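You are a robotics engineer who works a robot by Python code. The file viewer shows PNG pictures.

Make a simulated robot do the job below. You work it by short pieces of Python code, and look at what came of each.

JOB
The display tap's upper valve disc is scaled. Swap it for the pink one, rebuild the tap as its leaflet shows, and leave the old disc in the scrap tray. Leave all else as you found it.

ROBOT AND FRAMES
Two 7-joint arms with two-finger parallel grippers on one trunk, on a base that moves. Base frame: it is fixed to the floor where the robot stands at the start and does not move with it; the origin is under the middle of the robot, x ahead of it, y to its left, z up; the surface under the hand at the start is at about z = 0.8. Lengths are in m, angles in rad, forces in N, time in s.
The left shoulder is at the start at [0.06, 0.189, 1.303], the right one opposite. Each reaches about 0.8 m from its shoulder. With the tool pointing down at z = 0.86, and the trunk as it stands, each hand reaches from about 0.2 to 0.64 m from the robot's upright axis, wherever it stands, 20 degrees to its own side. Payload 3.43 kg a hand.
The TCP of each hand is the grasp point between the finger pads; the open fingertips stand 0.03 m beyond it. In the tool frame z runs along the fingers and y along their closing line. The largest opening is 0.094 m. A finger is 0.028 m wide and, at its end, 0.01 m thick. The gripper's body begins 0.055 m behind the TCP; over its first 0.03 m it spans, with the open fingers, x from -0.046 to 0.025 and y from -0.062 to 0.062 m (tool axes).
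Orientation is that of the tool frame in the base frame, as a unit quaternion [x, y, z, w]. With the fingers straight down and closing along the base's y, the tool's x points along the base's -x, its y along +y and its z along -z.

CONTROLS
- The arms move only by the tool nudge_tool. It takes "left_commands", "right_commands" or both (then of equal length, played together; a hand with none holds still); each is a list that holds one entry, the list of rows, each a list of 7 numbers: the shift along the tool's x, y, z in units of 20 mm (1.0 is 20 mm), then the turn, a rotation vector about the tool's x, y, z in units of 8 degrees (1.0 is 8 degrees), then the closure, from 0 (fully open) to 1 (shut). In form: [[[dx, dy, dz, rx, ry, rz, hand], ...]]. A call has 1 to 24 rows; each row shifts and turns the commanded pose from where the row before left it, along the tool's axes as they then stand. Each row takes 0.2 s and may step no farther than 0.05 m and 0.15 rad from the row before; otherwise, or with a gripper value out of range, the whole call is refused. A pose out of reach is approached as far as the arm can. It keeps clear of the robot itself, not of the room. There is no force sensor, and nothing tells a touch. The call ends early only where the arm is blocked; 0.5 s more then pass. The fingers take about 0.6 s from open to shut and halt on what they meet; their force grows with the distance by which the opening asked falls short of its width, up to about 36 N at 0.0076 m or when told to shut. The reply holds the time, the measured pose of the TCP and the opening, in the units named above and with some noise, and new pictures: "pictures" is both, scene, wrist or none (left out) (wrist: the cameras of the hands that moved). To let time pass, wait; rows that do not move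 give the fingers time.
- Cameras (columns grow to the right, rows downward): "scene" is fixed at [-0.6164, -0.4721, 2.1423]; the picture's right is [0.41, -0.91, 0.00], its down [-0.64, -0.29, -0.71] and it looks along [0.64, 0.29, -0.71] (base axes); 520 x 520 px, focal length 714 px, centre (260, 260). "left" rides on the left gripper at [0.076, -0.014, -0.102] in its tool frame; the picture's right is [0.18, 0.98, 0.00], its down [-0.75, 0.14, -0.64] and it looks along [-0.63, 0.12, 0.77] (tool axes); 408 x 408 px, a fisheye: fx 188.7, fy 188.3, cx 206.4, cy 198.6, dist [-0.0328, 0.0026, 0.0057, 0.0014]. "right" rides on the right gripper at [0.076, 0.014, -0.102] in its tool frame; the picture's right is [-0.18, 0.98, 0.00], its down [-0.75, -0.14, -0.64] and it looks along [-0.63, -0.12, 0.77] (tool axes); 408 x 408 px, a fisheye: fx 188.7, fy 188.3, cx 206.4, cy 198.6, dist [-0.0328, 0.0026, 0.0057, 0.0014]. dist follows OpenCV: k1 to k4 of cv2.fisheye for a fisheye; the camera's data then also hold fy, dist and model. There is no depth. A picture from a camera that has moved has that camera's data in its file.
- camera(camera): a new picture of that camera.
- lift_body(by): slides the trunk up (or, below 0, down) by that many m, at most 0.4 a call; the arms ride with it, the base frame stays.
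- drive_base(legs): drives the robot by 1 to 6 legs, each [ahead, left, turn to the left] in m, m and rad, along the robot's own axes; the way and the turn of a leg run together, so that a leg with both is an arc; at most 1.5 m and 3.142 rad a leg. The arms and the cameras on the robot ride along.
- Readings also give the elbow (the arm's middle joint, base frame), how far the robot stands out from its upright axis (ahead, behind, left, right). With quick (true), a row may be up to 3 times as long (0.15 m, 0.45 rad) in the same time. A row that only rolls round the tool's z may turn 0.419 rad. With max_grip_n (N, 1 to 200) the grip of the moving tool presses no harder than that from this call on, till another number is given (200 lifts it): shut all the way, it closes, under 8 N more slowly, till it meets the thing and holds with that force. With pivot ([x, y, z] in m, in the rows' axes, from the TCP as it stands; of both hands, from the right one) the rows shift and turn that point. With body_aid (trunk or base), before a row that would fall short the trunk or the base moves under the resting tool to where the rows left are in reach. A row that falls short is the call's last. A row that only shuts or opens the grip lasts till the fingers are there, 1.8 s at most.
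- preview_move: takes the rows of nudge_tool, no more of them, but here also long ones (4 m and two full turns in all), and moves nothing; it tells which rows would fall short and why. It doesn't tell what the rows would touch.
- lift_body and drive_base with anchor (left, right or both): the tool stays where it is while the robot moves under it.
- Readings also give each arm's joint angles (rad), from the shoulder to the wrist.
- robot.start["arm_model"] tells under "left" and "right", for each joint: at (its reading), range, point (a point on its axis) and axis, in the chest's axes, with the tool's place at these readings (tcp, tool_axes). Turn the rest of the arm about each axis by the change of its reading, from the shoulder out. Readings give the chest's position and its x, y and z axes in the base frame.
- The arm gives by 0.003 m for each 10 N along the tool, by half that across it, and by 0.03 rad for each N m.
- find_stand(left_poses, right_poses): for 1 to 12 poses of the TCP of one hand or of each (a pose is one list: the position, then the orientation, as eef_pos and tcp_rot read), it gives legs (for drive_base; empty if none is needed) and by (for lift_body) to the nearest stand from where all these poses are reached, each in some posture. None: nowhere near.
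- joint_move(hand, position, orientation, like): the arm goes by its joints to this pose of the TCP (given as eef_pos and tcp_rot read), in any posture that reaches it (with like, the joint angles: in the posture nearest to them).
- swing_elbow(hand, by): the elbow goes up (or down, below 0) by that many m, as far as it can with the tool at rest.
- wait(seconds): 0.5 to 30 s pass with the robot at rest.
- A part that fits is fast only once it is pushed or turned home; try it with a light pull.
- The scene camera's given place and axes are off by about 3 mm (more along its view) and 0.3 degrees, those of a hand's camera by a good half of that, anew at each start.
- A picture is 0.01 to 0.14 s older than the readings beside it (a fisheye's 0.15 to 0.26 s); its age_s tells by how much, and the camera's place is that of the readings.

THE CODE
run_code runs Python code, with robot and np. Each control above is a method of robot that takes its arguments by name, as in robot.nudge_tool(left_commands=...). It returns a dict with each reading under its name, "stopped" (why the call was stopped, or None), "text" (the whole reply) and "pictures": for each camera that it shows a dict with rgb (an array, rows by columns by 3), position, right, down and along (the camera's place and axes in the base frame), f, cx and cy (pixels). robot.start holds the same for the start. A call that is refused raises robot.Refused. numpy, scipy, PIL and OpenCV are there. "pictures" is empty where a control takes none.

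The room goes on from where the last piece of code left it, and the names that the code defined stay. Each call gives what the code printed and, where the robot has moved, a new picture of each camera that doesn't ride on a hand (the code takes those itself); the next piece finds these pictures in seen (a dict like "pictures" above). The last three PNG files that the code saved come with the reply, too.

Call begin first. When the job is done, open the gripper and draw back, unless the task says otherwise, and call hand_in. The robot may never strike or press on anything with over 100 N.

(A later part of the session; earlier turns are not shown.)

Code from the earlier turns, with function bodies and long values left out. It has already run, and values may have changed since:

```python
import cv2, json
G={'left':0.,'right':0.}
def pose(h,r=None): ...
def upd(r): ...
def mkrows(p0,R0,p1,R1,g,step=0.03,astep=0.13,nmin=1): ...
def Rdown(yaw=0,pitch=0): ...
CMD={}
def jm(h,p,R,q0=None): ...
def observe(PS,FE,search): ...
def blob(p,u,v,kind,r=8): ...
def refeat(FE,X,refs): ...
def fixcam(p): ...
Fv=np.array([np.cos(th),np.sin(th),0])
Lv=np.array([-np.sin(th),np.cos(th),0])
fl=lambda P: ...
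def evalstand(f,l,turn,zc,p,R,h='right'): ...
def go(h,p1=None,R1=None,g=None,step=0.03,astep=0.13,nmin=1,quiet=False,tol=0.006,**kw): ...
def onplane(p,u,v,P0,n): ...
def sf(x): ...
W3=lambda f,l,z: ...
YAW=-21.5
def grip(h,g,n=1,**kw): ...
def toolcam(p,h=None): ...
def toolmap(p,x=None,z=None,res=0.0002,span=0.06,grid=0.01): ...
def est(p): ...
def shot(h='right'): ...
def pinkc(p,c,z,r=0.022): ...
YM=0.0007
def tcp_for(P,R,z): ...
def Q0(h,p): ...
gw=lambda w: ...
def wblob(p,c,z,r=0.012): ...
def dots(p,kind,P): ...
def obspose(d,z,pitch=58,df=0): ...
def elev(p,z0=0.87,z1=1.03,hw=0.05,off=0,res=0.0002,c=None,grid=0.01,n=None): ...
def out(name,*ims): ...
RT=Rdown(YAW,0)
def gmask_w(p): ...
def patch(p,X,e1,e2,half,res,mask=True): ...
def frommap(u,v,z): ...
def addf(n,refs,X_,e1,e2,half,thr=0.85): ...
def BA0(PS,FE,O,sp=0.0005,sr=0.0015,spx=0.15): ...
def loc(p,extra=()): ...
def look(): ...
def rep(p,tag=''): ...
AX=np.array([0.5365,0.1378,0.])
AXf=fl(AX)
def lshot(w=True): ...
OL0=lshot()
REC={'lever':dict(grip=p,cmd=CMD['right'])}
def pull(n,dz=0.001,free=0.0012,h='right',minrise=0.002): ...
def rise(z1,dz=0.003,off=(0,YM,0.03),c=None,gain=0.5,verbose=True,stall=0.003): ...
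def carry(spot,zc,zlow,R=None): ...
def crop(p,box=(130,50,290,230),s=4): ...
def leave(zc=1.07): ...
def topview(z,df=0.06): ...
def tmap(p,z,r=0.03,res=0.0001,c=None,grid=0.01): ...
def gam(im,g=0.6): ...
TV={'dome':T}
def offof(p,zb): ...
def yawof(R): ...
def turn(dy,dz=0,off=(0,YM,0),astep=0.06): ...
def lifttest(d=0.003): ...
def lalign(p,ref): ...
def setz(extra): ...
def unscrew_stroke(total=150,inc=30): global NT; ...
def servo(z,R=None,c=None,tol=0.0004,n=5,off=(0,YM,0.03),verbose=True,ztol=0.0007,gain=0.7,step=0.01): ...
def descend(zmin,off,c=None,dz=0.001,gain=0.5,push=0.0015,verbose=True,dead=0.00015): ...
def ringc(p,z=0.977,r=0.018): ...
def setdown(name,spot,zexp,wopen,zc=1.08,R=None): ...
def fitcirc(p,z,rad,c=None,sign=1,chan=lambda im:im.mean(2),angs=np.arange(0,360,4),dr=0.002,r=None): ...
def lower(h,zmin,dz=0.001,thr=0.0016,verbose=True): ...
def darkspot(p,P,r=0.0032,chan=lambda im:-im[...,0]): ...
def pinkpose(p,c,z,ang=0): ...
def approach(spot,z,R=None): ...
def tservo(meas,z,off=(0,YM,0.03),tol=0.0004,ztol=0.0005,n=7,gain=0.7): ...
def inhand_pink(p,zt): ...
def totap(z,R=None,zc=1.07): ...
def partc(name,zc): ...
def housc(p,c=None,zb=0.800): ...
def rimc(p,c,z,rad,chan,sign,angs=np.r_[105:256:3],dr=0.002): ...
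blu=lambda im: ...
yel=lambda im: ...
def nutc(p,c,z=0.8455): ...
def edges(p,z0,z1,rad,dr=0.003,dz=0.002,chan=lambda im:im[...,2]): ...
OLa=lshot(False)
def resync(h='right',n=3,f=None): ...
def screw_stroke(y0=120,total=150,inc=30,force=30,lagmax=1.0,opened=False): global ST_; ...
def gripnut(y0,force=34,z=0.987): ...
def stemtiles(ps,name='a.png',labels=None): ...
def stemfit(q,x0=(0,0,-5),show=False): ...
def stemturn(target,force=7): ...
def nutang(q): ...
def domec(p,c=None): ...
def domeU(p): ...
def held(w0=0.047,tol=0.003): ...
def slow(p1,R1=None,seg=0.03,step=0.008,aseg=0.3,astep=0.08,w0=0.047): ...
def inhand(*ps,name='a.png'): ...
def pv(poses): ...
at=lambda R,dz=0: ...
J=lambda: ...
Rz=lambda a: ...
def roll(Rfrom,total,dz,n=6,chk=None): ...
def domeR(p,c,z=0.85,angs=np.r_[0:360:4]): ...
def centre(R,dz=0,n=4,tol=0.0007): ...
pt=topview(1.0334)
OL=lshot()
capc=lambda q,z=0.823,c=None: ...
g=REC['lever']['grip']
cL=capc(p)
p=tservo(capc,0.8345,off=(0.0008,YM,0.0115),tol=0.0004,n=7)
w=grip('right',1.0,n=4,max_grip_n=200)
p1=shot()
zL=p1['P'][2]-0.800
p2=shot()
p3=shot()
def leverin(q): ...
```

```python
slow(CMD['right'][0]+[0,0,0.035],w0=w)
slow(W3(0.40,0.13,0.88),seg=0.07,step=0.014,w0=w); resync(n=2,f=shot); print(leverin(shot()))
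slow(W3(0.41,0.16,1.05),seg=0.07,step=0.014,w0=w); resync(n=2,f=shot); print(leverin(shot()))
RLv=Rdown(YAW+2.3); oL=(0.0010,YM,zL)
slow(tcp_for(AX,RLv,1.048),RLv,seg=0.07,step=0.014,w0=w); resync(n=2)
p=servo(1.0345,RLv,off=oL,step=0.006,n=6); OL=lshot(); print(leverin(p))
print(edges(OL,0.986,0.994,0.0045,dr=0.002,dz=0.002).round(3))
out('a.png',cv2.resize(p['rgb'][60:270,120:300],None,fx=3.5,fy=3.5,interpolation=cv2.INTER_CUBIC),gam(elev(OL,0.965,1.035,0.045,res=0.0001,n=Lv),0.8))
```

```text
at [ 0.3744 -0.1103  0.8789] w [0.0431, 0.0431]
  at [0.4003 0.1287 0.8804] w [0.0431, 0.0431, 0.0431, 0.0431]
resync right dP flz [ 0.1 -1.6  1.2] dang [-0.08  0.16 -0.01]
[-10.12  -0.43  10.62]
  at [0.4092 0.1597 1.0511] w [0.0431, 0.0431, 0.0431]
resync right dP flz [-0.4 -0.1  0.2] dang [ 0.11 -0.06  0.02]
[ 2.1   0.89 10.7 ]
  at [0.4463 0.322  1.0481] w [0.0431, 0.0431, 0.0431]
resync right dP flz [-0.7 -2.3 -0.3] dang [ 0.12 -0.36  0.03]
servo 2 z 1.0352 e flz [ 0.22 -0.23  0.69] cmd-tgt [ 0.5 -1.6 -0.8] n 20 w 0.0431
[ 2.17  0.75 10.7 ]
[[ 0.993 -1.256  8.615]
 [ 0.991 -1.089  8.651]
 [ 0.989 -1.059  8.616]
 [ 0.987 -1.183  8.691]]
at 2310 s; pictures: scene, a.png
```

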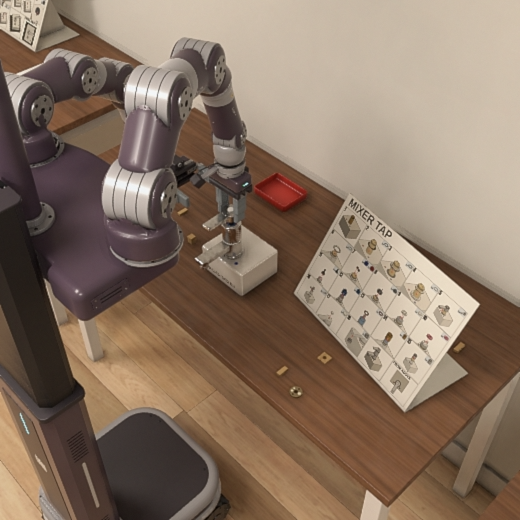

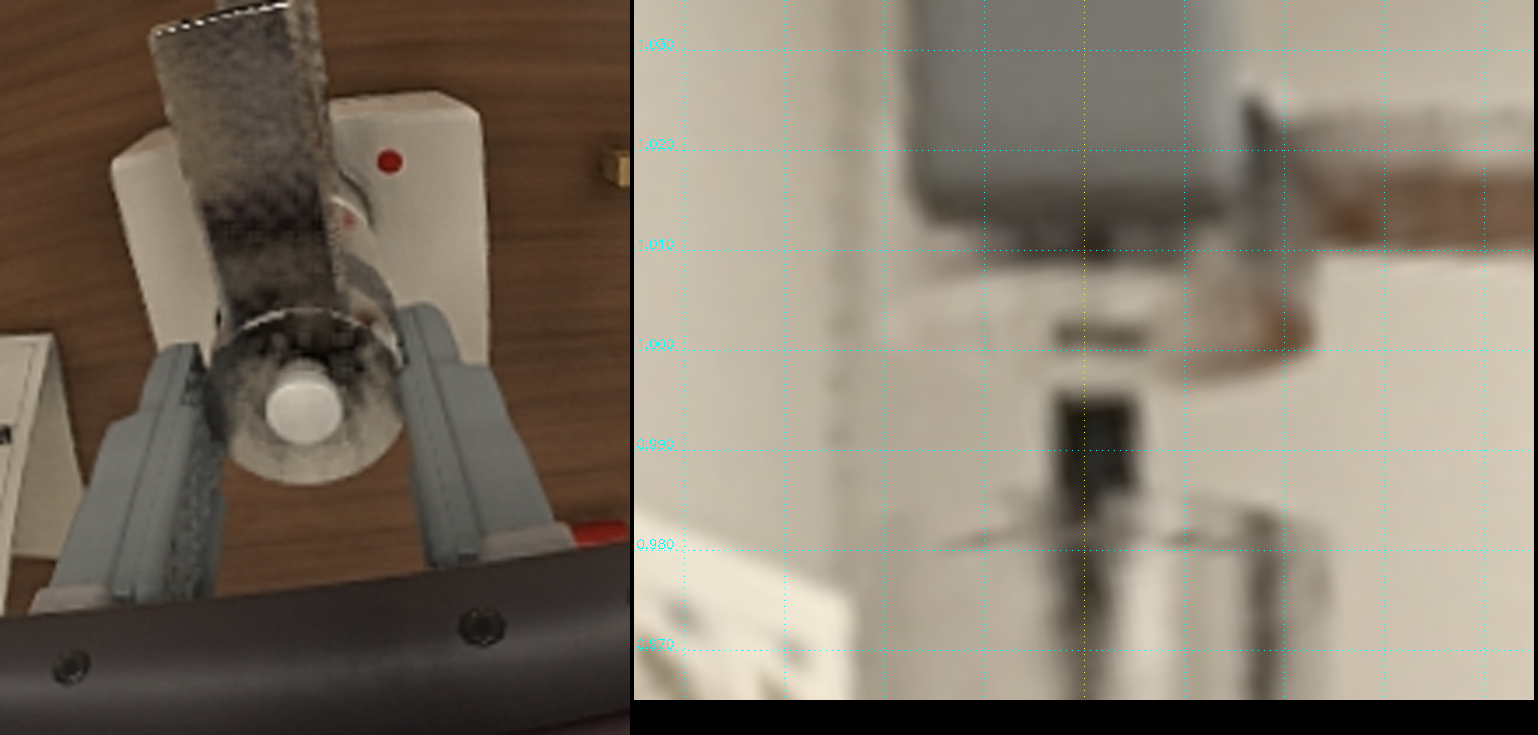

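```python
oL=(0.0016,0.0006,zL)
p=servo(1.0305,RLv,off=oL,step=0.004,n=7,tol=0.0003); OL=lshot(); im1=gam(elev(OL,0.975,1.015,0.028,res=0.00008,n=Lv),0.8)
q=CMD['right'][0].copy(); q[2]=p['P'][2]; CMD['right']=(q,CMD['right'][1])
p,hit=descend(1.0215,oL,dz=0.0008,push=0.0012,gain=0.6); print(hit,p['w'],leverin(p)); OL=lshot()
out('a.png',im1,gam(elev(OL,0.975,1.015,0.028,res=0.00008,n=Lv),0.8))
```

```text
servo 6 z 1.0305 e flz [0.13 0.61 0.01] cmd-tgt [-0.   0.9 -0.6] n 20 w 0.0431
  cmd 1.0297 z 1.0287 part-axis [-0.36 -0.42] lat err [-0.1 -0.1] ang [0.09 0.38 0.02] 0.0431 20
  cmd 1.0289 z 1.0283 part-axis [ 0.21 -0.03] lat err [0.3 0. ] ang [0.08 0.37 0.01] 0.0431 20
  cmd 1.0281 z 1.0283 part-axis [ 0.15 -0.05] lat err [ 0.4 -0. ] ang [0.07 0.37 0.01] 0.0431 20
  cmd 1.0273 z 1.0263 part-axis [ 0.29 -0.03] lat err [0.6 0. ] ang [0.02 0.35 0.  ] 0.0431 20
  cmd 1.0265 z 1.0260 part-axis [-0.41  0.31] lat err [0.1 0.3] ang [0.08 0.35 0.04] 0.0431 20
  cmd 1.0257 z 1.0242 part-axis [-0.16  0.25] lat err [0.1 0.4] ang [0.04 0.34 0.01] 0.0431 20
  cmd 1.0249 z 1.0241 part-axis [-0.15  0.27] lat err [-0.   0.6] ang [0.04 0.35 0.01] 0.0431 20
  cmd 1.0241 z 1.0239 part-axis [-0.4  -0.23] lat err [-0.4  0.3] ang [0.04 0.35 0.02] 0.0431 20
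  cmd 1.0233 z 1.0239 part-axis [-0.   -0.15] lat err [-0.2  0.2] ang [0.09 0.38 0.03] 0.0431 20
  cmd 1.0225 z 1.0239 part-axis [ 0.01 -0.16] lat err [-0.2  0.1] ang [0.09 0.38 0.03] 0.0431 20
True 0.0431 [ 2.09  0.77 10.7 ]
at 2327 s; pictures: scene, a.png
```

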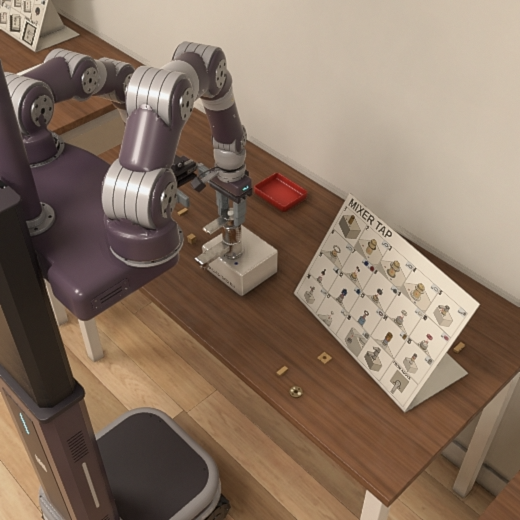

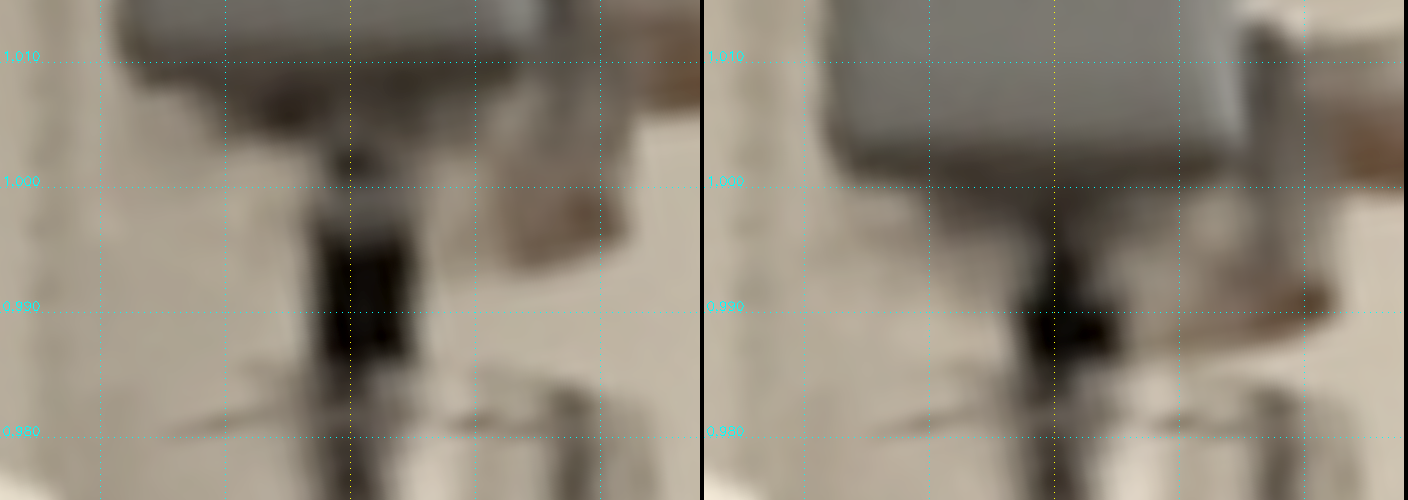

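```python
p,hit=descend(1.010,oL,dz=0.001,push=0.0032,gain=0.3); print(hit,p['w'],leverin(p)); OL=lshot()
out('a.png',cv2.resize(p['rgb'][60:270,120:300],None,fx=3.5,fy=3.5,interpolation=cv2.INTER_CUBIC),gam(elev(OL,0.955,1.025,0.045,res=0.0001,n=Lv),0.8))
```

```text
cmd 1.0215 z 1.0226 part-axis [0.26 0.2 ] lat err [0.  0.4] ang [0.09 0.35 0.04] 0.0431 20
  cmd 1.0205 z 1.0212 part-axis [ 0.25 -0.24] lat err [0.1 0. ] ang [0.07 0.38 0.02] 0.0431 19
  cmd 1.0195 z 1.0200 part-axis [1.15 0.65] lat err [1.1 0.8] ang [0.08 0.4  0.04] 0.0431 19
  cmd 1.0185 z 1.0191 part-axis [0.65 0.04] lat err [0.9 0.4] ang [0.03 0.36 0.02] 0.0431 19
  cmd 1.0175 z 1.0180 part-axis [ 0.44 -0.5 ] lat err [ 0.9 -0.1] ang [0.05 0.37 0.01] 0.0431 19
  cmd 1.0165 z 1.0176 part-axis [-0.1  -0.18] lat err [0.5 0.1] ang [0.08 0.37 0.03] 0.0431 19
  cmd 1.0155 z 1.0161 part-axis [-0.4  -0.39] lat err [ 0.2 -0.2] ang [0.03 0.34 0.01] 0.0431 19
  cmd 1.0145 z 1.0168 part-axis [ 0.11 -0.11] lat err [0.6 0. ] ang [-0.08  0.4   0.04] 0.0431 19
  cmd 1.0135 z 1.0168 part-axis [ 0.13 -0.1 ] lat err [0.7 0. ] ang [-0.09  0.4   0.04] 0.0431 19
True 0.0431 [ 2.01  0.77 10.7 ]
at 2337 s; pictures: scene, a.png
```

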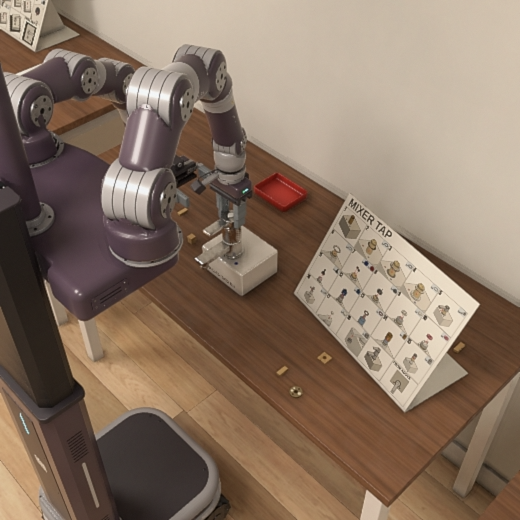

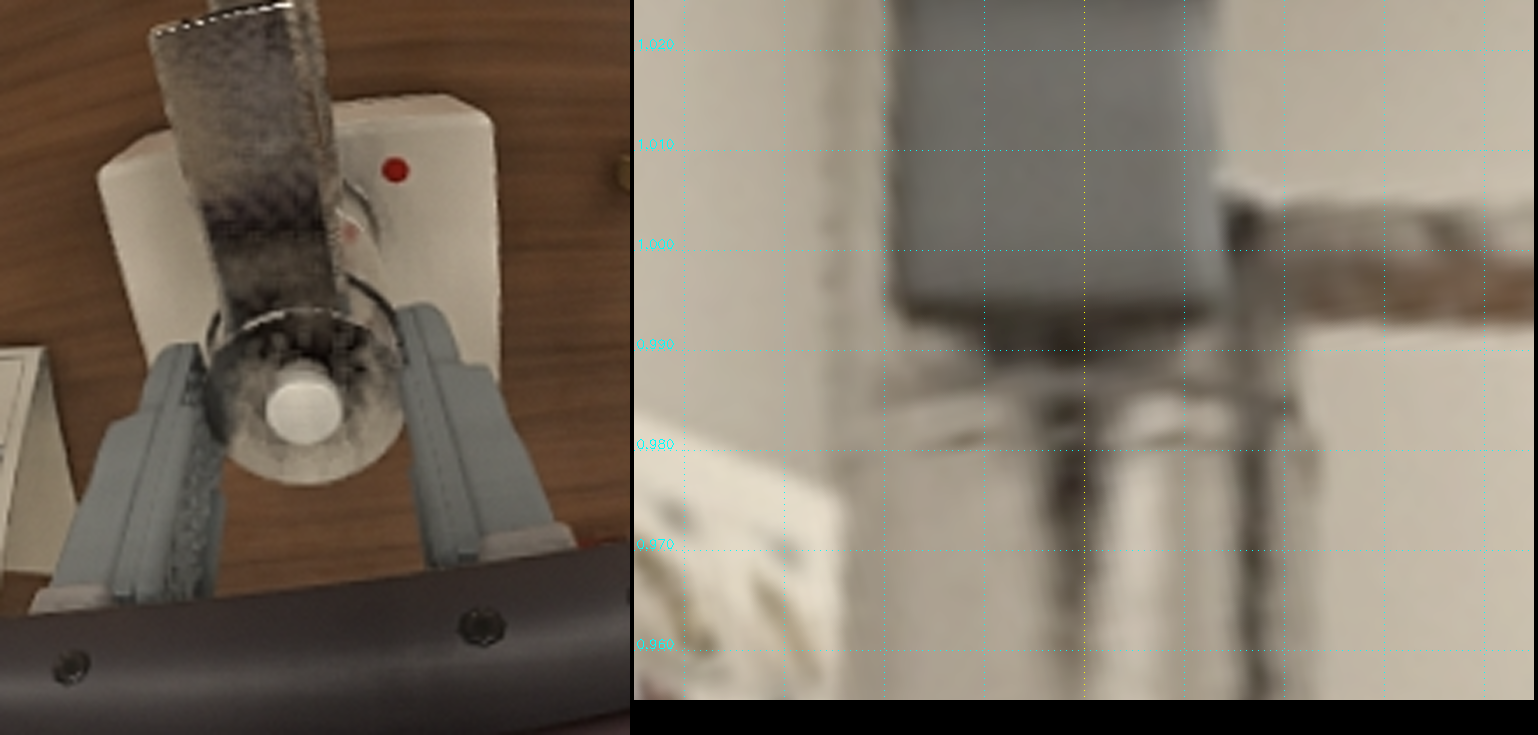

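```python
for k in range(2):
    go('right',CMD['right'][0]-[0,0,0.0012],quiet=True,tol=0.02); p=look(); rep(p)
go('right',[*CMD['right'][0][:2],p['P'][2]-0.0003],quiet=True,tol=0.02)
p=look(); rep(p,'relaxed')
grip('right',gw(0.062)); resync(n=2)
g=REC['lever']['grip']; g2=loc(g); print('first grip',fl(g['P']),'relocalised',fl(g2['P']),g2['nlm'])
p=servo(1.0175,RT,n=4)
for nm,q in (('then',g2),('now',p)):
    c,a_,b_=wblob(q,AX,1.006); print(nm,'cap',(fl(c-AX)*1000).round(2)[:2],a_,b_)
out('a.png',gam(tmap(g2,1.002,0.06,0.00018,c=AX-0.03*Fv),0.8),gam(tmap(p,1.002,0.06,0.00018,c=AX-0.03*Fv),0.8))
go('right',tcp_for(AX,RT,1.06),RT,quiet=True,step=0.012,tol=0.008); resync(n=2); OL=lshot()
for k in ('OL0','OLa','OLq','OLb'): print(k,fl(globals()[k]['position']),fl(globals()[k]['P']))
out('b.png',*[gam(elev(q,0.915,1.02,0.05,res=0.0002,n=Lv),0.8) for q in (OL0,OLa,OL)])
```

```text
z 1.0168 err flz [0.6 0.  4.5] tip-axis [1.7 0.1] ang [-0.09  0.38  0.04] w 0.0431 n 19
 z 1.0168 err flz [0.6 0.  5.7] tip-axis [1.7 0.1] ang [-0.09  0.37  0.04] w 0.0431 n 19
relaxed z 1.0168 err flz [0.6 0.  0.3] tip-axis [1.7 0.1] ang [-0.08  0.38  0.04] w 0.0431 n 19
resync right dP flz [-0.4  0.2 -0.5] dang [-0.13  0.44  0.04]
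first grip [0.4491 0.3244 1.0172] relocalised [0.4491 0.3244 1.0172] 22
servo 3 z 1.0174 e flz [-0.13  0.99 -0.07] cmd-tgt [-1.2  0.2  0. ] n 20 w 0.0621
then cap [-0.85  0.57] 0.014555628967285157 0.01590616455078125
now cap [0.02 0.12] 0.015306959533691407 0.015476133728027345
resync right dP flz [-1.4  1.8  0. ] dang [0.15 0.13 0.13]
OL0 [0.4486 0.5613 1.0114] [0.4631 0.4353 1.0287]
OLa [0.4306 0.5026 0.9428] [0.4449 0.4003 1.017 ]
OLq [0.4473 0.5611 1.0113] [0.4633 0.4352 1.0289]
OLb [0.4325 0.5025 0.9465] [0.4464 0.4003 1.0209]
at 2348 s; pictures: scene, a.png, b.png
```

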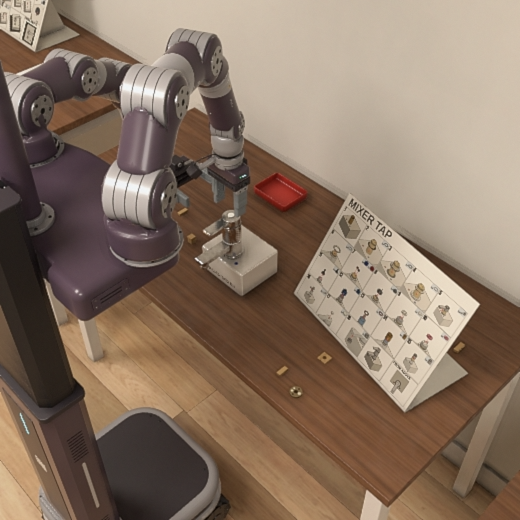

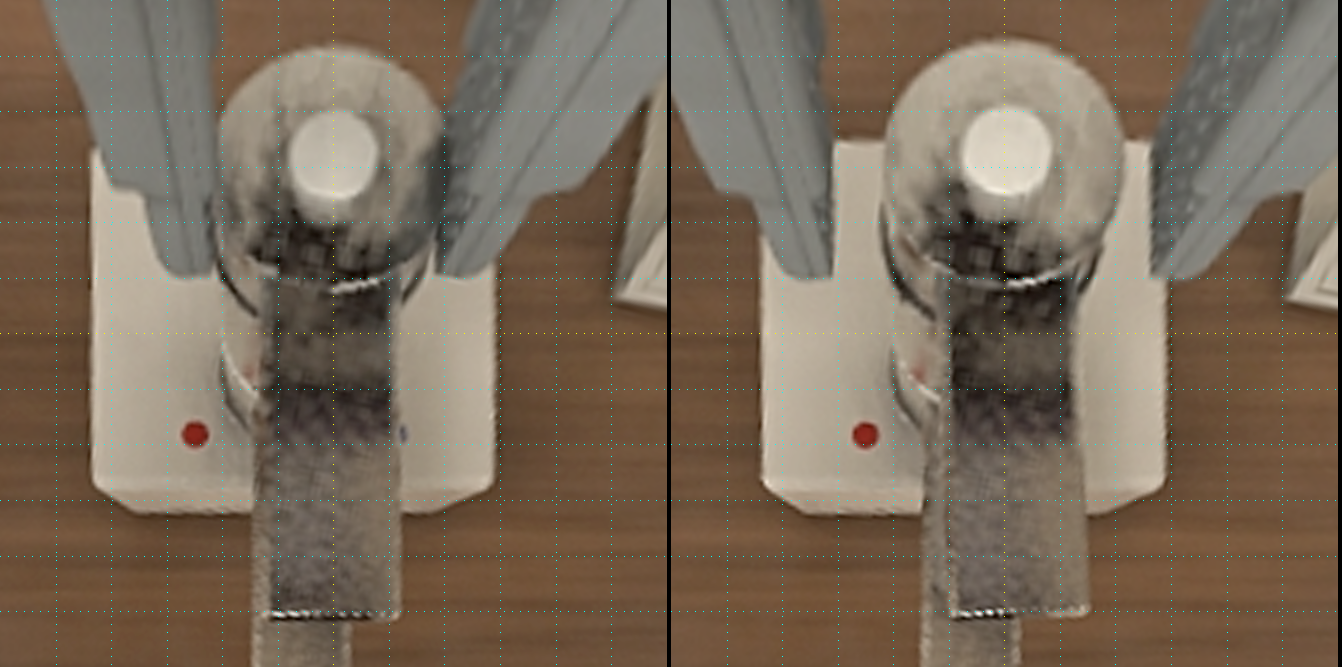

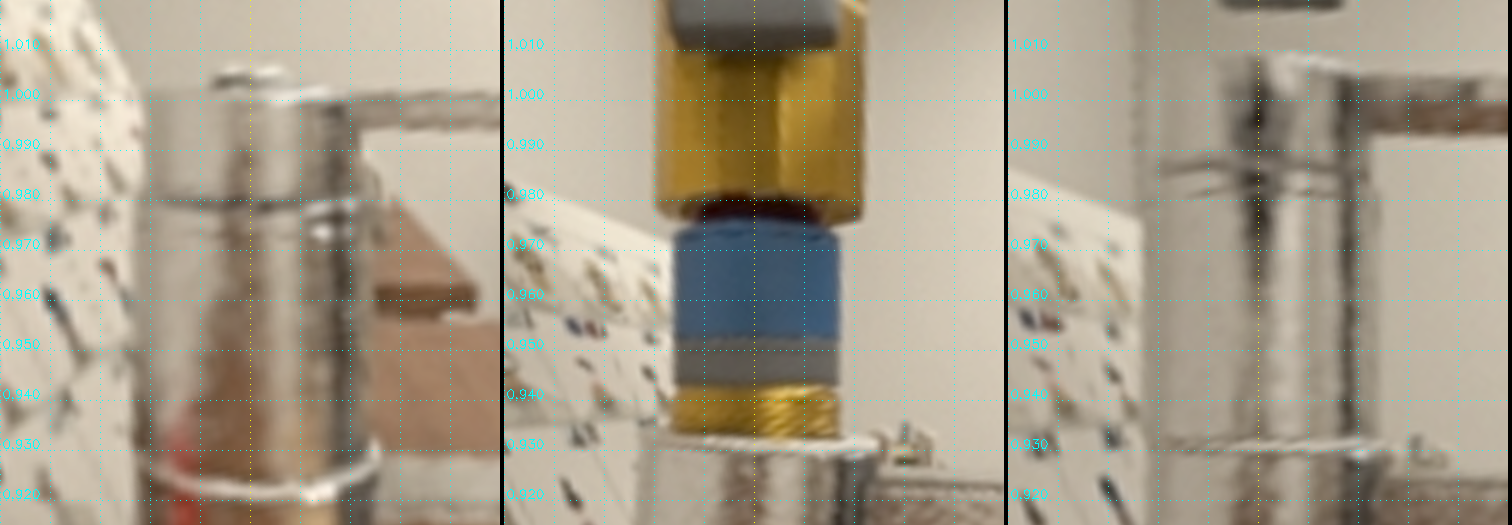

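```python
go('right',W3(0.43,0.20,1.08),RT,quiet=True,tol=0.01); resync(n=2,f=shot)
resync('left'); go('left',OL0['P']+[0,0,0.003]+0.01*Lv,OL0['Rt'],tol=0.01); resync('left'); go('left',OL0['P'],OL0['Rt'],tol=0.008)
OLs=[lshot() for i in range(2)]; OL=OLs[-1]; print(fl(OL['position']),fl(OL0['position']))
a,b=[elev(q,0.905,1.02,0.04,res=0.0001,n=Lv,c=AX-0.008*Fv,grid=0) for q in (OL0,OL)]
out('a.png',*[gam(elev(q,0.915,1.02,0.04,res=0.00011,n=Lv,c=AX-0.008*Fv),1.0) for q in (OL0,OL)])
def shift(z0,z1,u0,u1):
    v0,v1=int((1.02-z1)/1e-4),int((1.02-z0)/1e-4); c0,c1=int((u0+0.032)/1e-4),int((u1+0.032)/1e-4)
    T=a[v0:v1,c0:c1].astype(np.float32); S=b[v0-25:v1+25,c0-25:c1+25].astype(np.float32)
    m=cv2.matchTemplate(S,T,cv2.TM_CCOEFF_NORMED); j,i=np.unravel_index(m.argmax(),m.shape); return 'dz %.1f du %.1f ncc %.2f'%(-(j-25)*0.1,(i-25)*0.1,m.max())
print('glide ring',shift(0.917,0.930,-0.02,0.02)); print('dome top',shift(0.970,0.977,-0.01,0.02)); print('gap',shift(0.977,0.983,-0.01,0.02)); print('cap',shift(0.999,1.010,-0.012,0.014)); print('arm',shift(0.991,1.005,0.026,0.044))
```

```text
resync right dP flz [-0.2 -2.8 -1.2] dang [-0.   -0.23 -0.39]
resync left dP flz [-0.9  0.9  0.9] dang [ 0.15 -0.16  0.29]
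left at [0.5943 0.2456 1.0294] err [ 0.2  1.  -2.3] ang [ 0.17  0.21 -0.06] w 0.0934 j6 -1.133
resync left dP flz [-0.7  1.  -2.9] dang [ 0.02  0.25 -0.05]
left at [0.5897 0.2317 1.0288] err [-0.7 -3.6  0.1] ang [ 0.47 -0.16 -0.26] w 0.0934 j6 -1.121
[0.4487 0.5607 1.0119] [0.4486 0.5613 1.0114]
glide ring dz 0.3 du 0.7 ncc 0.96
dome top dz -0.1 du 0.7 ncc 0.89
gap dz -0.1 du 0.9 ncc 0.87
cap dz -0.1 du 1.2 ncc 0.92
arm dz 0.1 du -2.5 ncc 0.97
at 2356 s; pictures: scene, a.png
```

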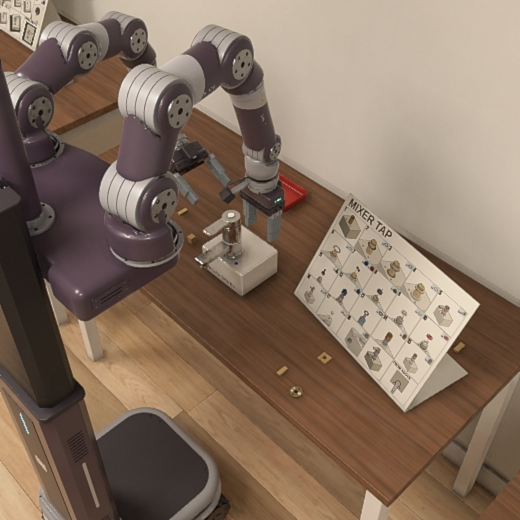

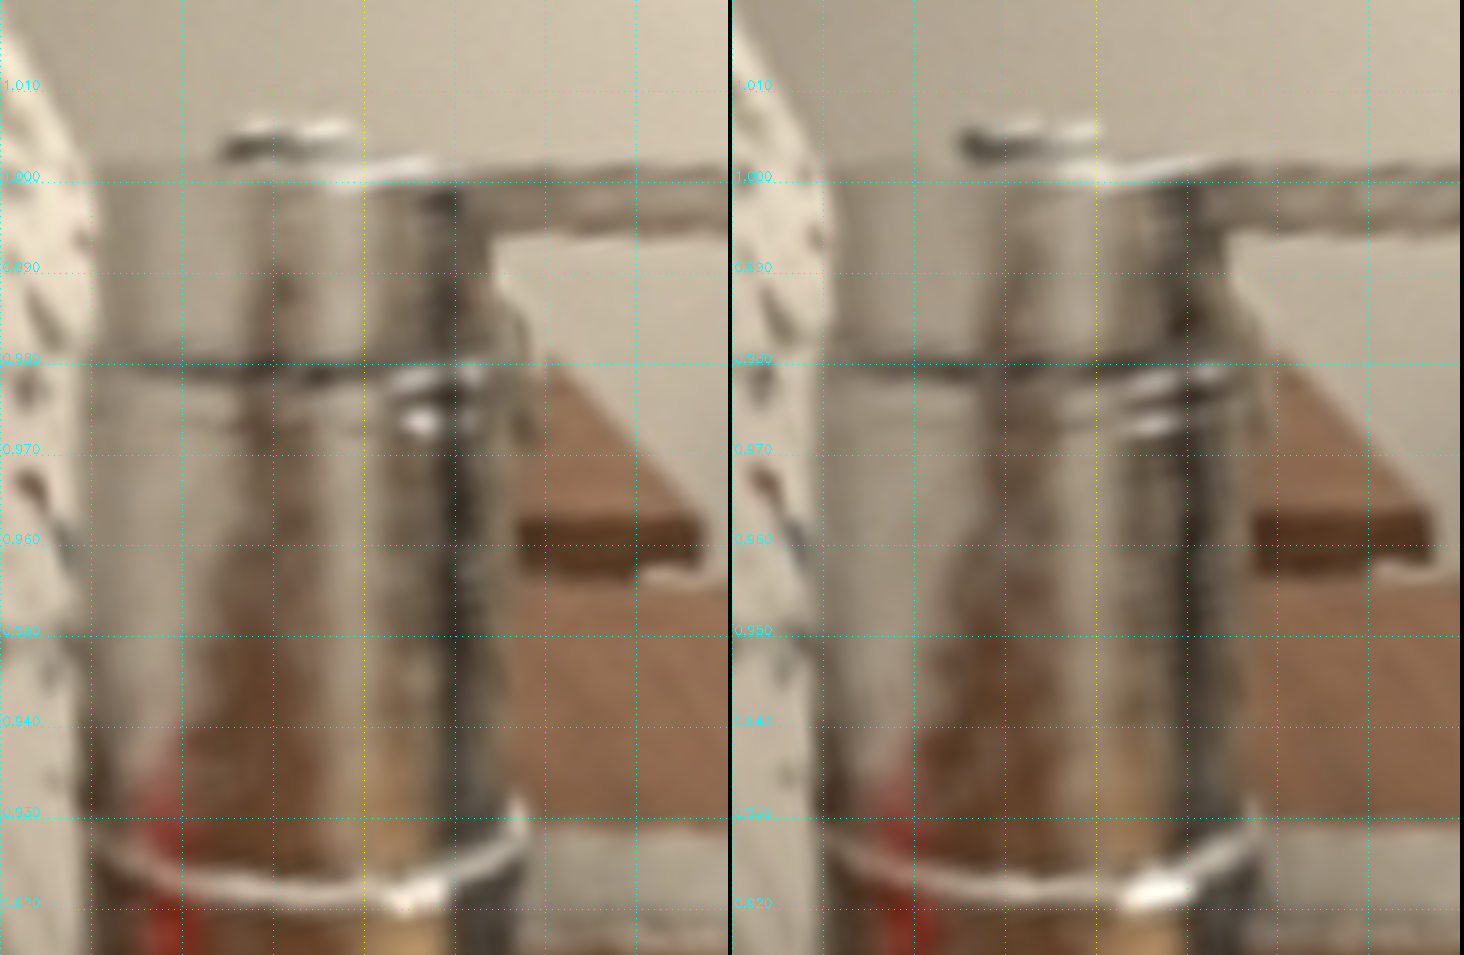

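```python
resync('left'); go('left',W3(0.44,0.56,1.06),OL0['Rt'],quiet=True,tol=0.012); go('left',W3(0.40,0.60,1.17),OL0['Rt'],tol=0.012); resync('left')
PL=W3(0.36,0.60,1.18); jm('left',PL,RT,Q0('left',PL)); resync('left')
grip('right',gw(0.048),max_grip_n=14)
cO=partc('old',0.805); print(fl(cO))
go('right',tcp_for(cO,RT,0.95),RT,quiet=True,tol=0.012); resync(n=2,f=shot)
go('right',tcp_for(cO,RT,0.865),RT,quiet=True,step=0.015,tol=0.01); resync(n=2,f=shot); p=shot()
out('a.png',cv2.resize(p['rgb'],None,fx=1.8,fy=1.8,interpolation=cv2.INTER_CUBIC),gam(tmap(p,0.805,0.03,0.0001,c=cO),0.8))
```

```text
resync left dP flz [-0.1 -0.7 -0.1] dang [ 0.28  0.   -0.14]
left at [0.5934 0.4106 1.1732] err [ 1.3 -1.1  3.2] ang [-0.63  0.12  0.17] w 0.0934 j6 -1.323
resync left dP flz [ 1.2 -0.3  2.4] dang [-0.4  -0.11  0.25]
left jm [0.5544 0.4266 1.1786] err [-0.5  0.3 -1.4] [-0.04 -0.23 -0.18] [0.278, 0.293, 0.428, 2.159, 0.002, 0.258, -0.293] None
resync left dP flz [-0.5  0.1 -0.7] dang [ 0.04 -0.21 -0.23]
[ 0.3023 -0.0458  0.805 ]
resync right dP flz [-1.9  1.2  1.6] dang [-0.12 -0.08  0.09]
resync right dP flz [ 3.7 -1.3 -0.2] dang [-0.14 -0.1   0.15]
at 2376 s; pictures: scene, a.png
```

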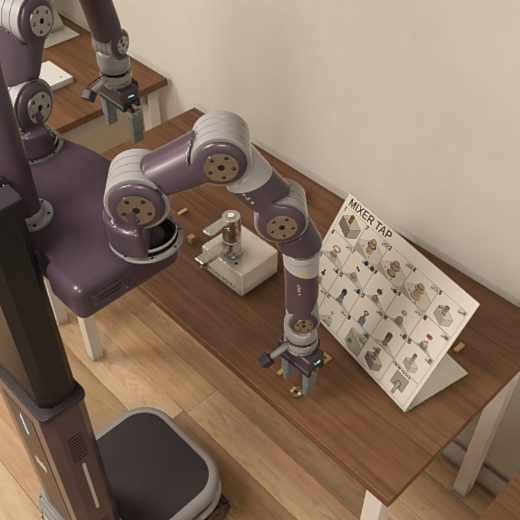

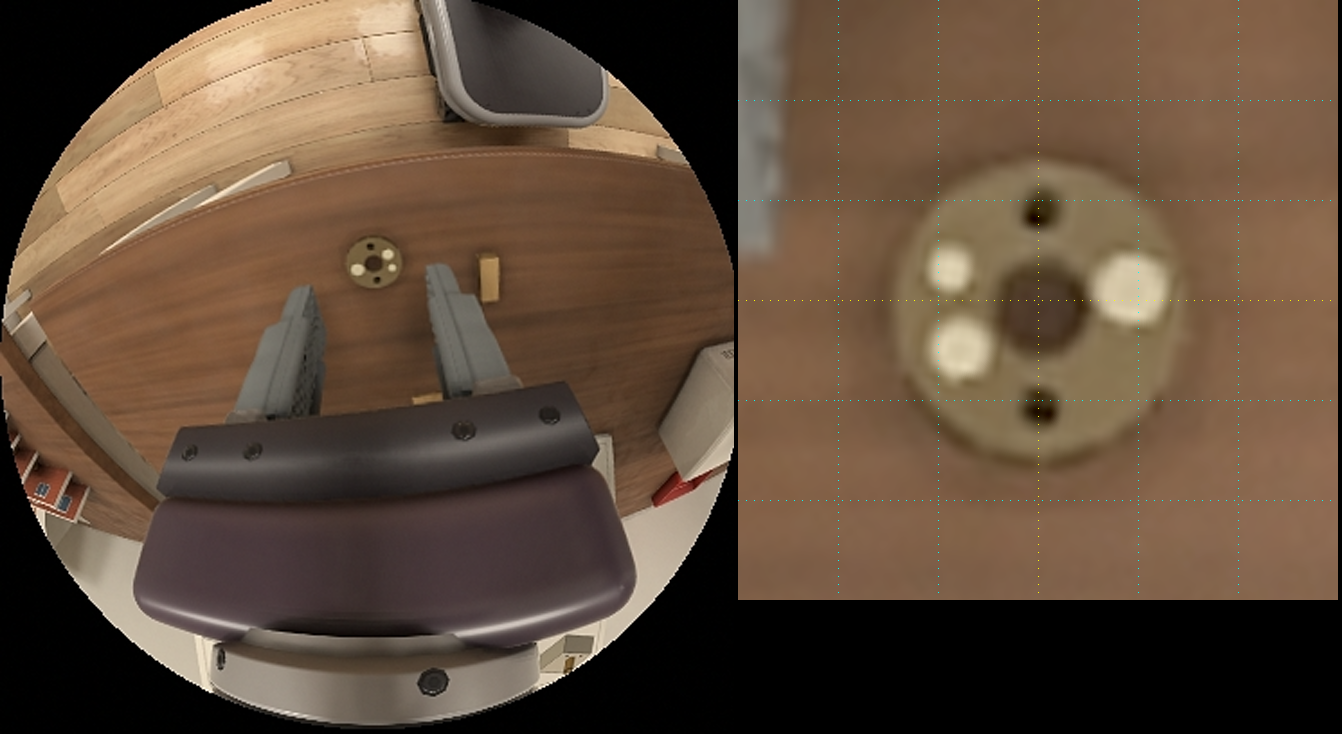

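```python
cO=cO+W3(-0.0008,-0.0003,0)
go('right',tcp_for(cO,RT,0.843),RT,quiet=True,step=0.008,tol=0.008); resync(n=3,f=shot)
go('right',tcp_for(cO,RT,0.835),RT,quiet=True,step=0.004,tol=0.008); resync(n=2,f=shot)
p=tservo(lambda q:cO,0.8312,tol=0.0007,ztol=0.0005,n=8)
grip('right',gw(0.037)); w=grip('right',1.0,max_grip_n=12); print(w)
w=grip('right',gw(0.030-0.0052),n=5,max_grip_n=200); p1=shot(); print(w,fl(p1['P']))
slow(CMD['right'][0]+[0,0,0.012],w0=w); p2=shot(); upd(robot.wait(seconds=1.5)); p3=shot(); print(held(w))
inhand(p1,p2,p3)
```

```text
resync right dP flz [-1.9  1.2 -0.6] dang [-0.01  0.12  0.08]
resync right dP flz [ 1.1 -0.2  0.7] dang [0.   0.03 0.11]
tservo 3 z 0.8313 e flz [-0.21  0.28  0.08] cmd-P [-0.2  0.4 -0. ]
0.0278
0.0276 [ 0.3018 -0.0457  0.8315]
  at [ 0.3021 -0.0465  0.842 ] w [0.0276]
0.0276
at 2391 s; pictures: scene, a.png
```

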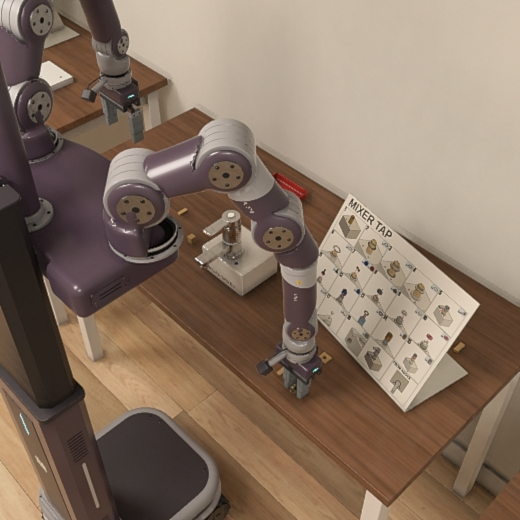

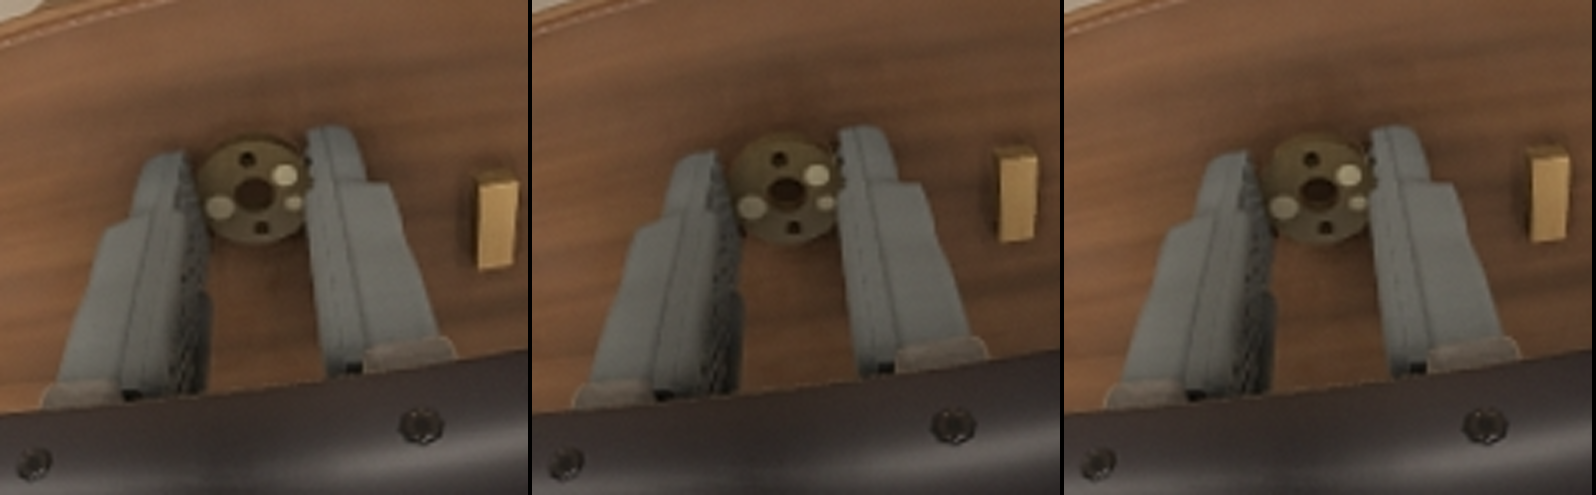

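```python
slow(CMD['right'][0]+[0,0,0.04],w0=w)
slow(W3(0.40,0.13,0.89),seg=0.07,step=0.014,w0=w); resync(n=2,f=shot)
slow(W3(0.42,0.17,1.11),seg=0.08,step=0.016,w0=w); resync(n=2,f=shot)
r=upd(robot.drive_base(legs=[[0,0,0.592]])); print(r['stopped'],r['robot x, y, heading'],held(w),fl(pose('right')[0]),fl(pose('left')[0]))
if not r['stopped']:
    x,y,hd=r['robot x, y, heading']; d=np.array([0.308-x,0.297-y]); leg=[float(d@[np.cos(hd),np.sin(hd)]),float(d@[-np.sin(hd),np.cos(hd)]),0.0]
    r=upd(robot.drive_base(legs=[leg])); print(r['stopped'],r['robot x, y, heading'],held(w),fl(pose('right')[0]),fl(pose('left')[0]))
resync('left'); resync(n=2,f=shot); p=shot(); print(r['chest position'])
cT=W3(0.765,0.47,0.80)
out('a.png',cv2.resize(p['rgb'],None,fx=1.8,fy=1.8,interpolation=cv2.INTER_CUBIC),gam(tmap(p,0.82,0.10,0.0003,c=cT,grid=0.02),0.8))
```

```text
at [ 0.3011 -0.0471  0.8817] w [0.0276, 0.0276]
  at [0.401  0.1294 0.8923] w [0.0276, 0.0276, 0.0276]
resync right dP flz [ 1.3 -0.9  2.2] dang [ 0.32  0.02 -0.03]
  at [0.4177 0.1714 1.1086] w [0.0276, 0.0276, 0.0276]
resync right dP flz [-1.9  1.5 -0.5] dang [-0.13  0.01  0.02]
None [0.1498, 0.2967, 0.213] 0.0276 [0.4415 0.4094 1.1107] [0.1589 0.7369 1.181 ]
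None [0.3075, 0.2978, 0.213] 0.0276 [0.5931 0.4706 1.1083] [0.3113 0.7981 1.1787]
resync left dP flz [-50.1 197.2   0.4] dang [-0.02  0.06 33.1 ]
resync right dP flz [173.6 297.6  -0.4] dang [ 0.06 -0.04 33.06]
[0.3134, 0.2992, 1.3985]
at 2412 s; pictures: scene, a.png
```

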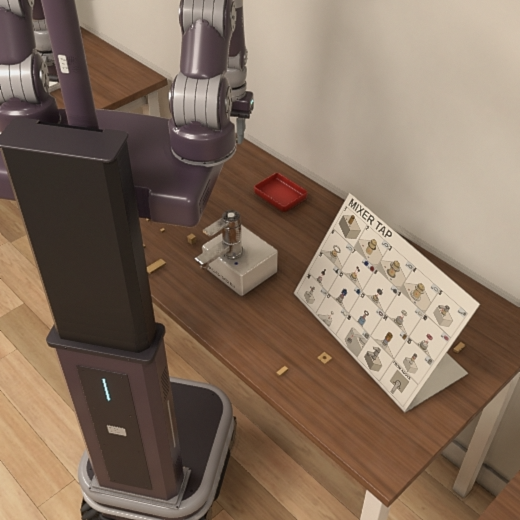

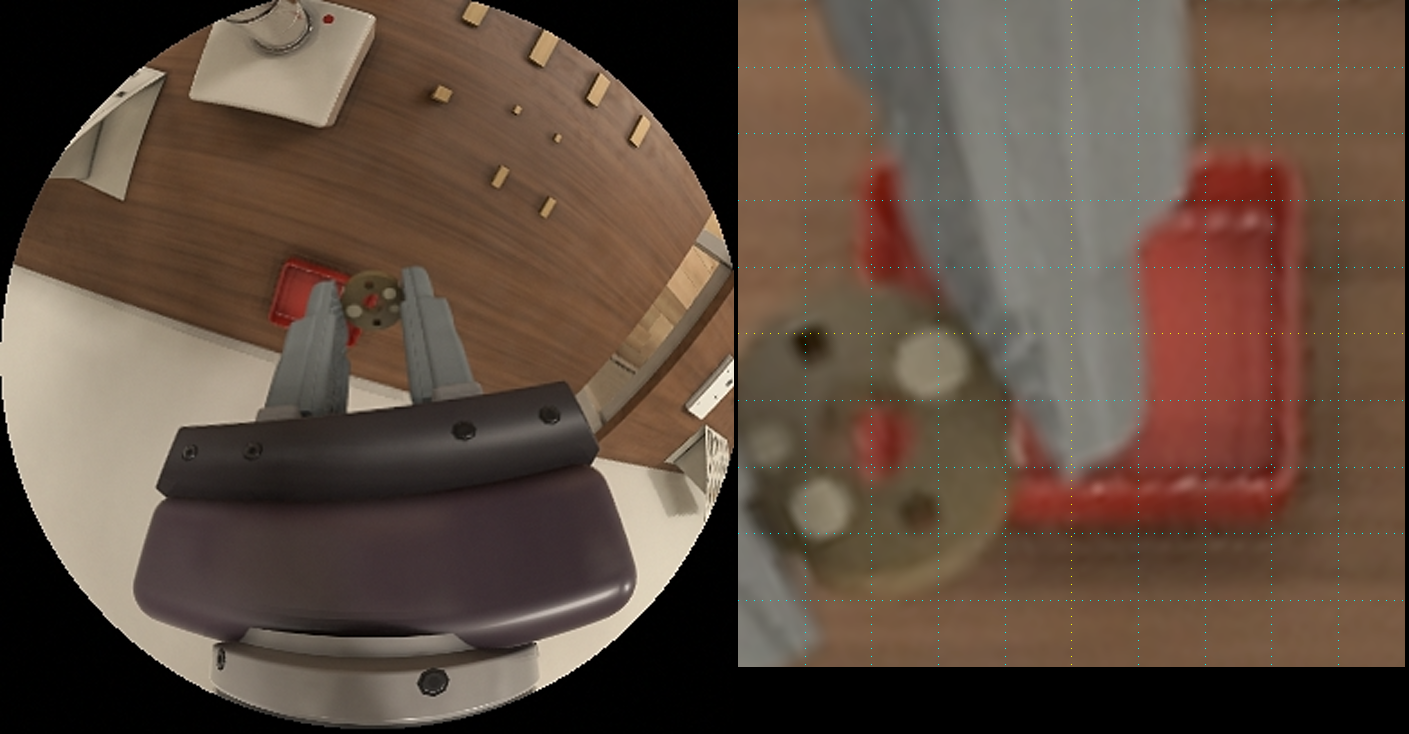

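```python
r=upd(robot.lift_body(by=-0.075)); print(r['stopped'],r['chest position'],held(w)); resync('left'); resync(n=2,f=shot)
cT=W3(0.769,0.468,0.80)
rows=mkrows(*CMD['right'],tcp_for(cT,RT,0.83),RT,G['right'],0.2,0.5,10); print(robot.preview_move(right_commands=[rows])['text'])
slow(W3(0.70,0.468,0.93),RT,seg=0.06,step=0.014,w0=w); resync(n=2,f=shot); p0=shot()
slow(tcp_for(cT,RT,0.885),RT,seg=0.06,step=0.012,w0=w); resync(n=2,f=shot); p=shot(); print(J())
out('a.png',cv2.resize(p['rgb'],None,fx=1.8,fy=1.8,interpolation=cv2.INTER_CUBIC),gam(tmap(p,0.82,0.09,0.0003,c=cT,grid=0.02),0.8))
```

```text
None [0.3111, 0.2988, 1.3224] 0.0276
resync left dP flz [ -1.1  -0.5 -74.2] dang [0.02 0.02 0.03]
resync right dP flz [ -0.5   0.5 -74.6] dang [ 0.06  0.08 -0.  ]
every row is in reach
  at [0.7004 0.4674 0.9293] w [0.0276, 0.0276, 0.0276]
resync right dP flz [ 1.1 -0.3 -0.2] dang [-0.03 -0.1   0.22]
  at [0.7679 0.4651 0.8839] w [0.0276, 0.0276]
resync right dP flz [-1.5 -1.6 -0.7] dang [-0.09  0.04 -0.29]
[0.157, 1.449, 0.091, 1.112, -0.003, 0.49, 0.438]
at 2425 s; pictures: scene, a.png
```

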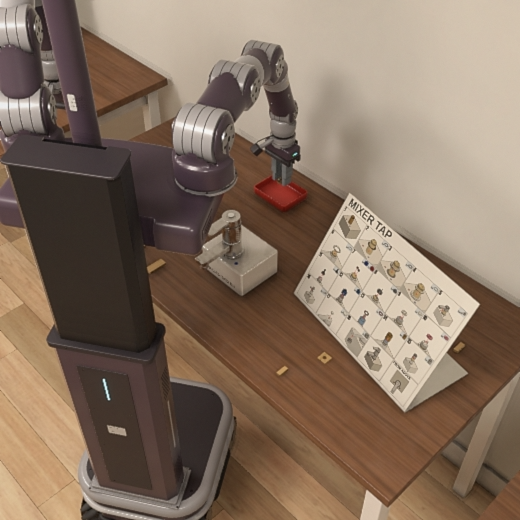

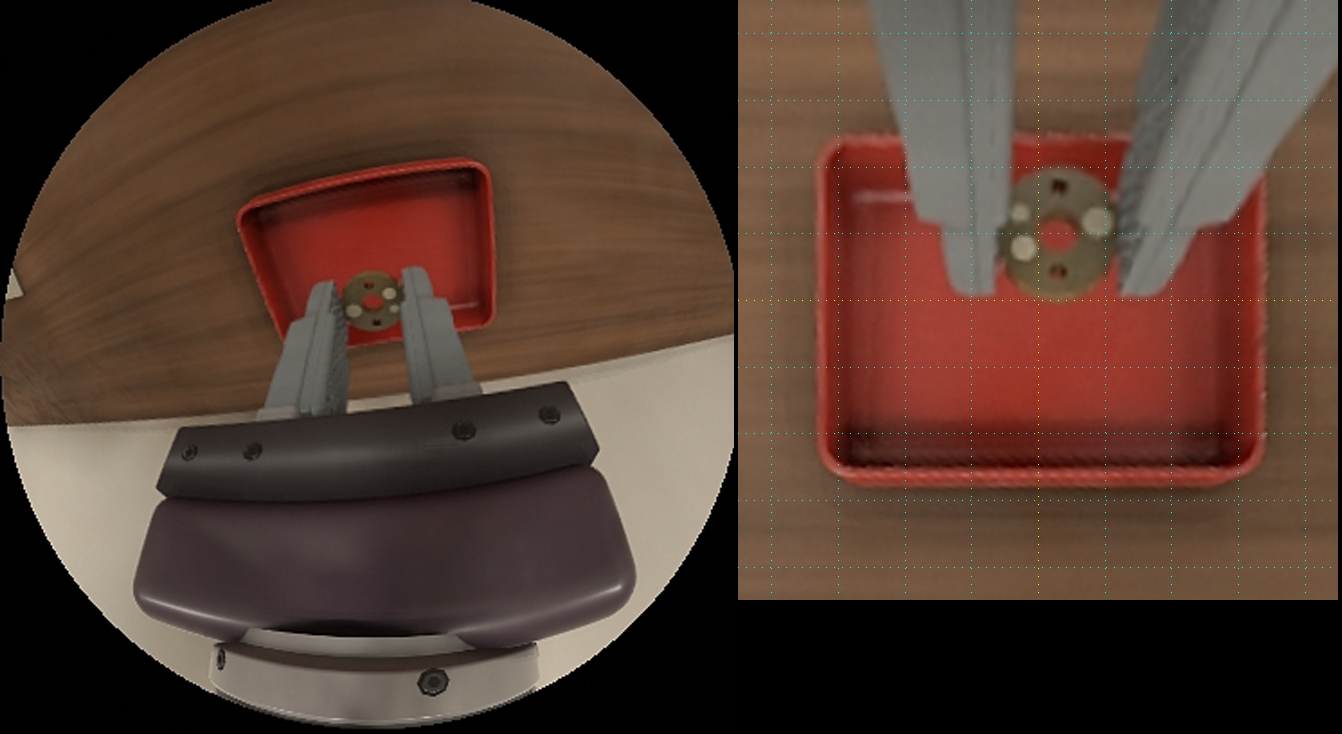

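```python
cT=W3(0.768,0.467,0.80)
slow(tcp_for(cT,RT,0.85),RT,w0=w); resync(n=2,f=shot)
slow(tcp_for(cT,RT,0.841),RT,w0=w,step=0.004); resync(n=2,f=shot)
p,hit=lower('right',0.829,thr=0.0012); print(hit)
go('right',[*CMD['right'][0][:2],p['P'][2]+0.0002],quiet=True,tol=0.01); p1=shot()
print(grip('right',gw(0.036))); print(grip('right',gw(0.046))); p2=shot(); resync(n=2,f=shot)
go('right',CMD['right'][0]+[0,0,0.07],quiet=True,step=0.012,tol=0.01); grip('right',0.0); resync(n=2,f=shot); p=shot()
out('a.png',cv2.resize(p['rgb'],None,fx=1.8,fy=1.8,interpolation=cv2.INTER_CUBIC),gam(tmap(p,0.81,0.09,0.0003,c=cT,grid=0.02),0.8))
```

```text
at [0.7705 0.4667 0.8523] w [0.0276, 0.0276]
resync right dP flz [2.1 1.  1.7] dang [ 0.15 -0.06  0.21]
  at [0.7679 0.4667 0.8401] w [0.0276]
resync right dP flz [-0.3  0.7 -0.9] dang [ 0.1  -0.05 -0.33]
  cmd z 0.8391  z 0.8401 err [ 0. -0.  1.] 0.0276
  cmd z 0.8381  z 0.8375 err [-1.6 -0.6 -0.6] 0.0276
  cmd z 0.8371  z 0.8364 err [-1.5 -1.6 -0.6] 0.0276
  cmd z 0.8361  z 0.8353 err [-0.5 -1.5 -0.8] 0.0276
  cmd z 0.8351  z 0.8353 err [-0.5 -1.5  0.2] 0.0276
  cmd z 0.8341  z 0.8349 err [-1.1  0.1  0.8] 0.0276
  cmd z 0.8331  z 0.8349 err [-1.1  0.1  1.8] 0.0276
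True
0.0358
0.0458
resync right dP flz [-0.3 -1.3 -0. ] dang [-0.1   0.2   0.08]
resync right dP flz [0.3 1.  1. ] dang [-0.01  0.07  0.03]
at 2444 s; pictures: scene, a.png
```

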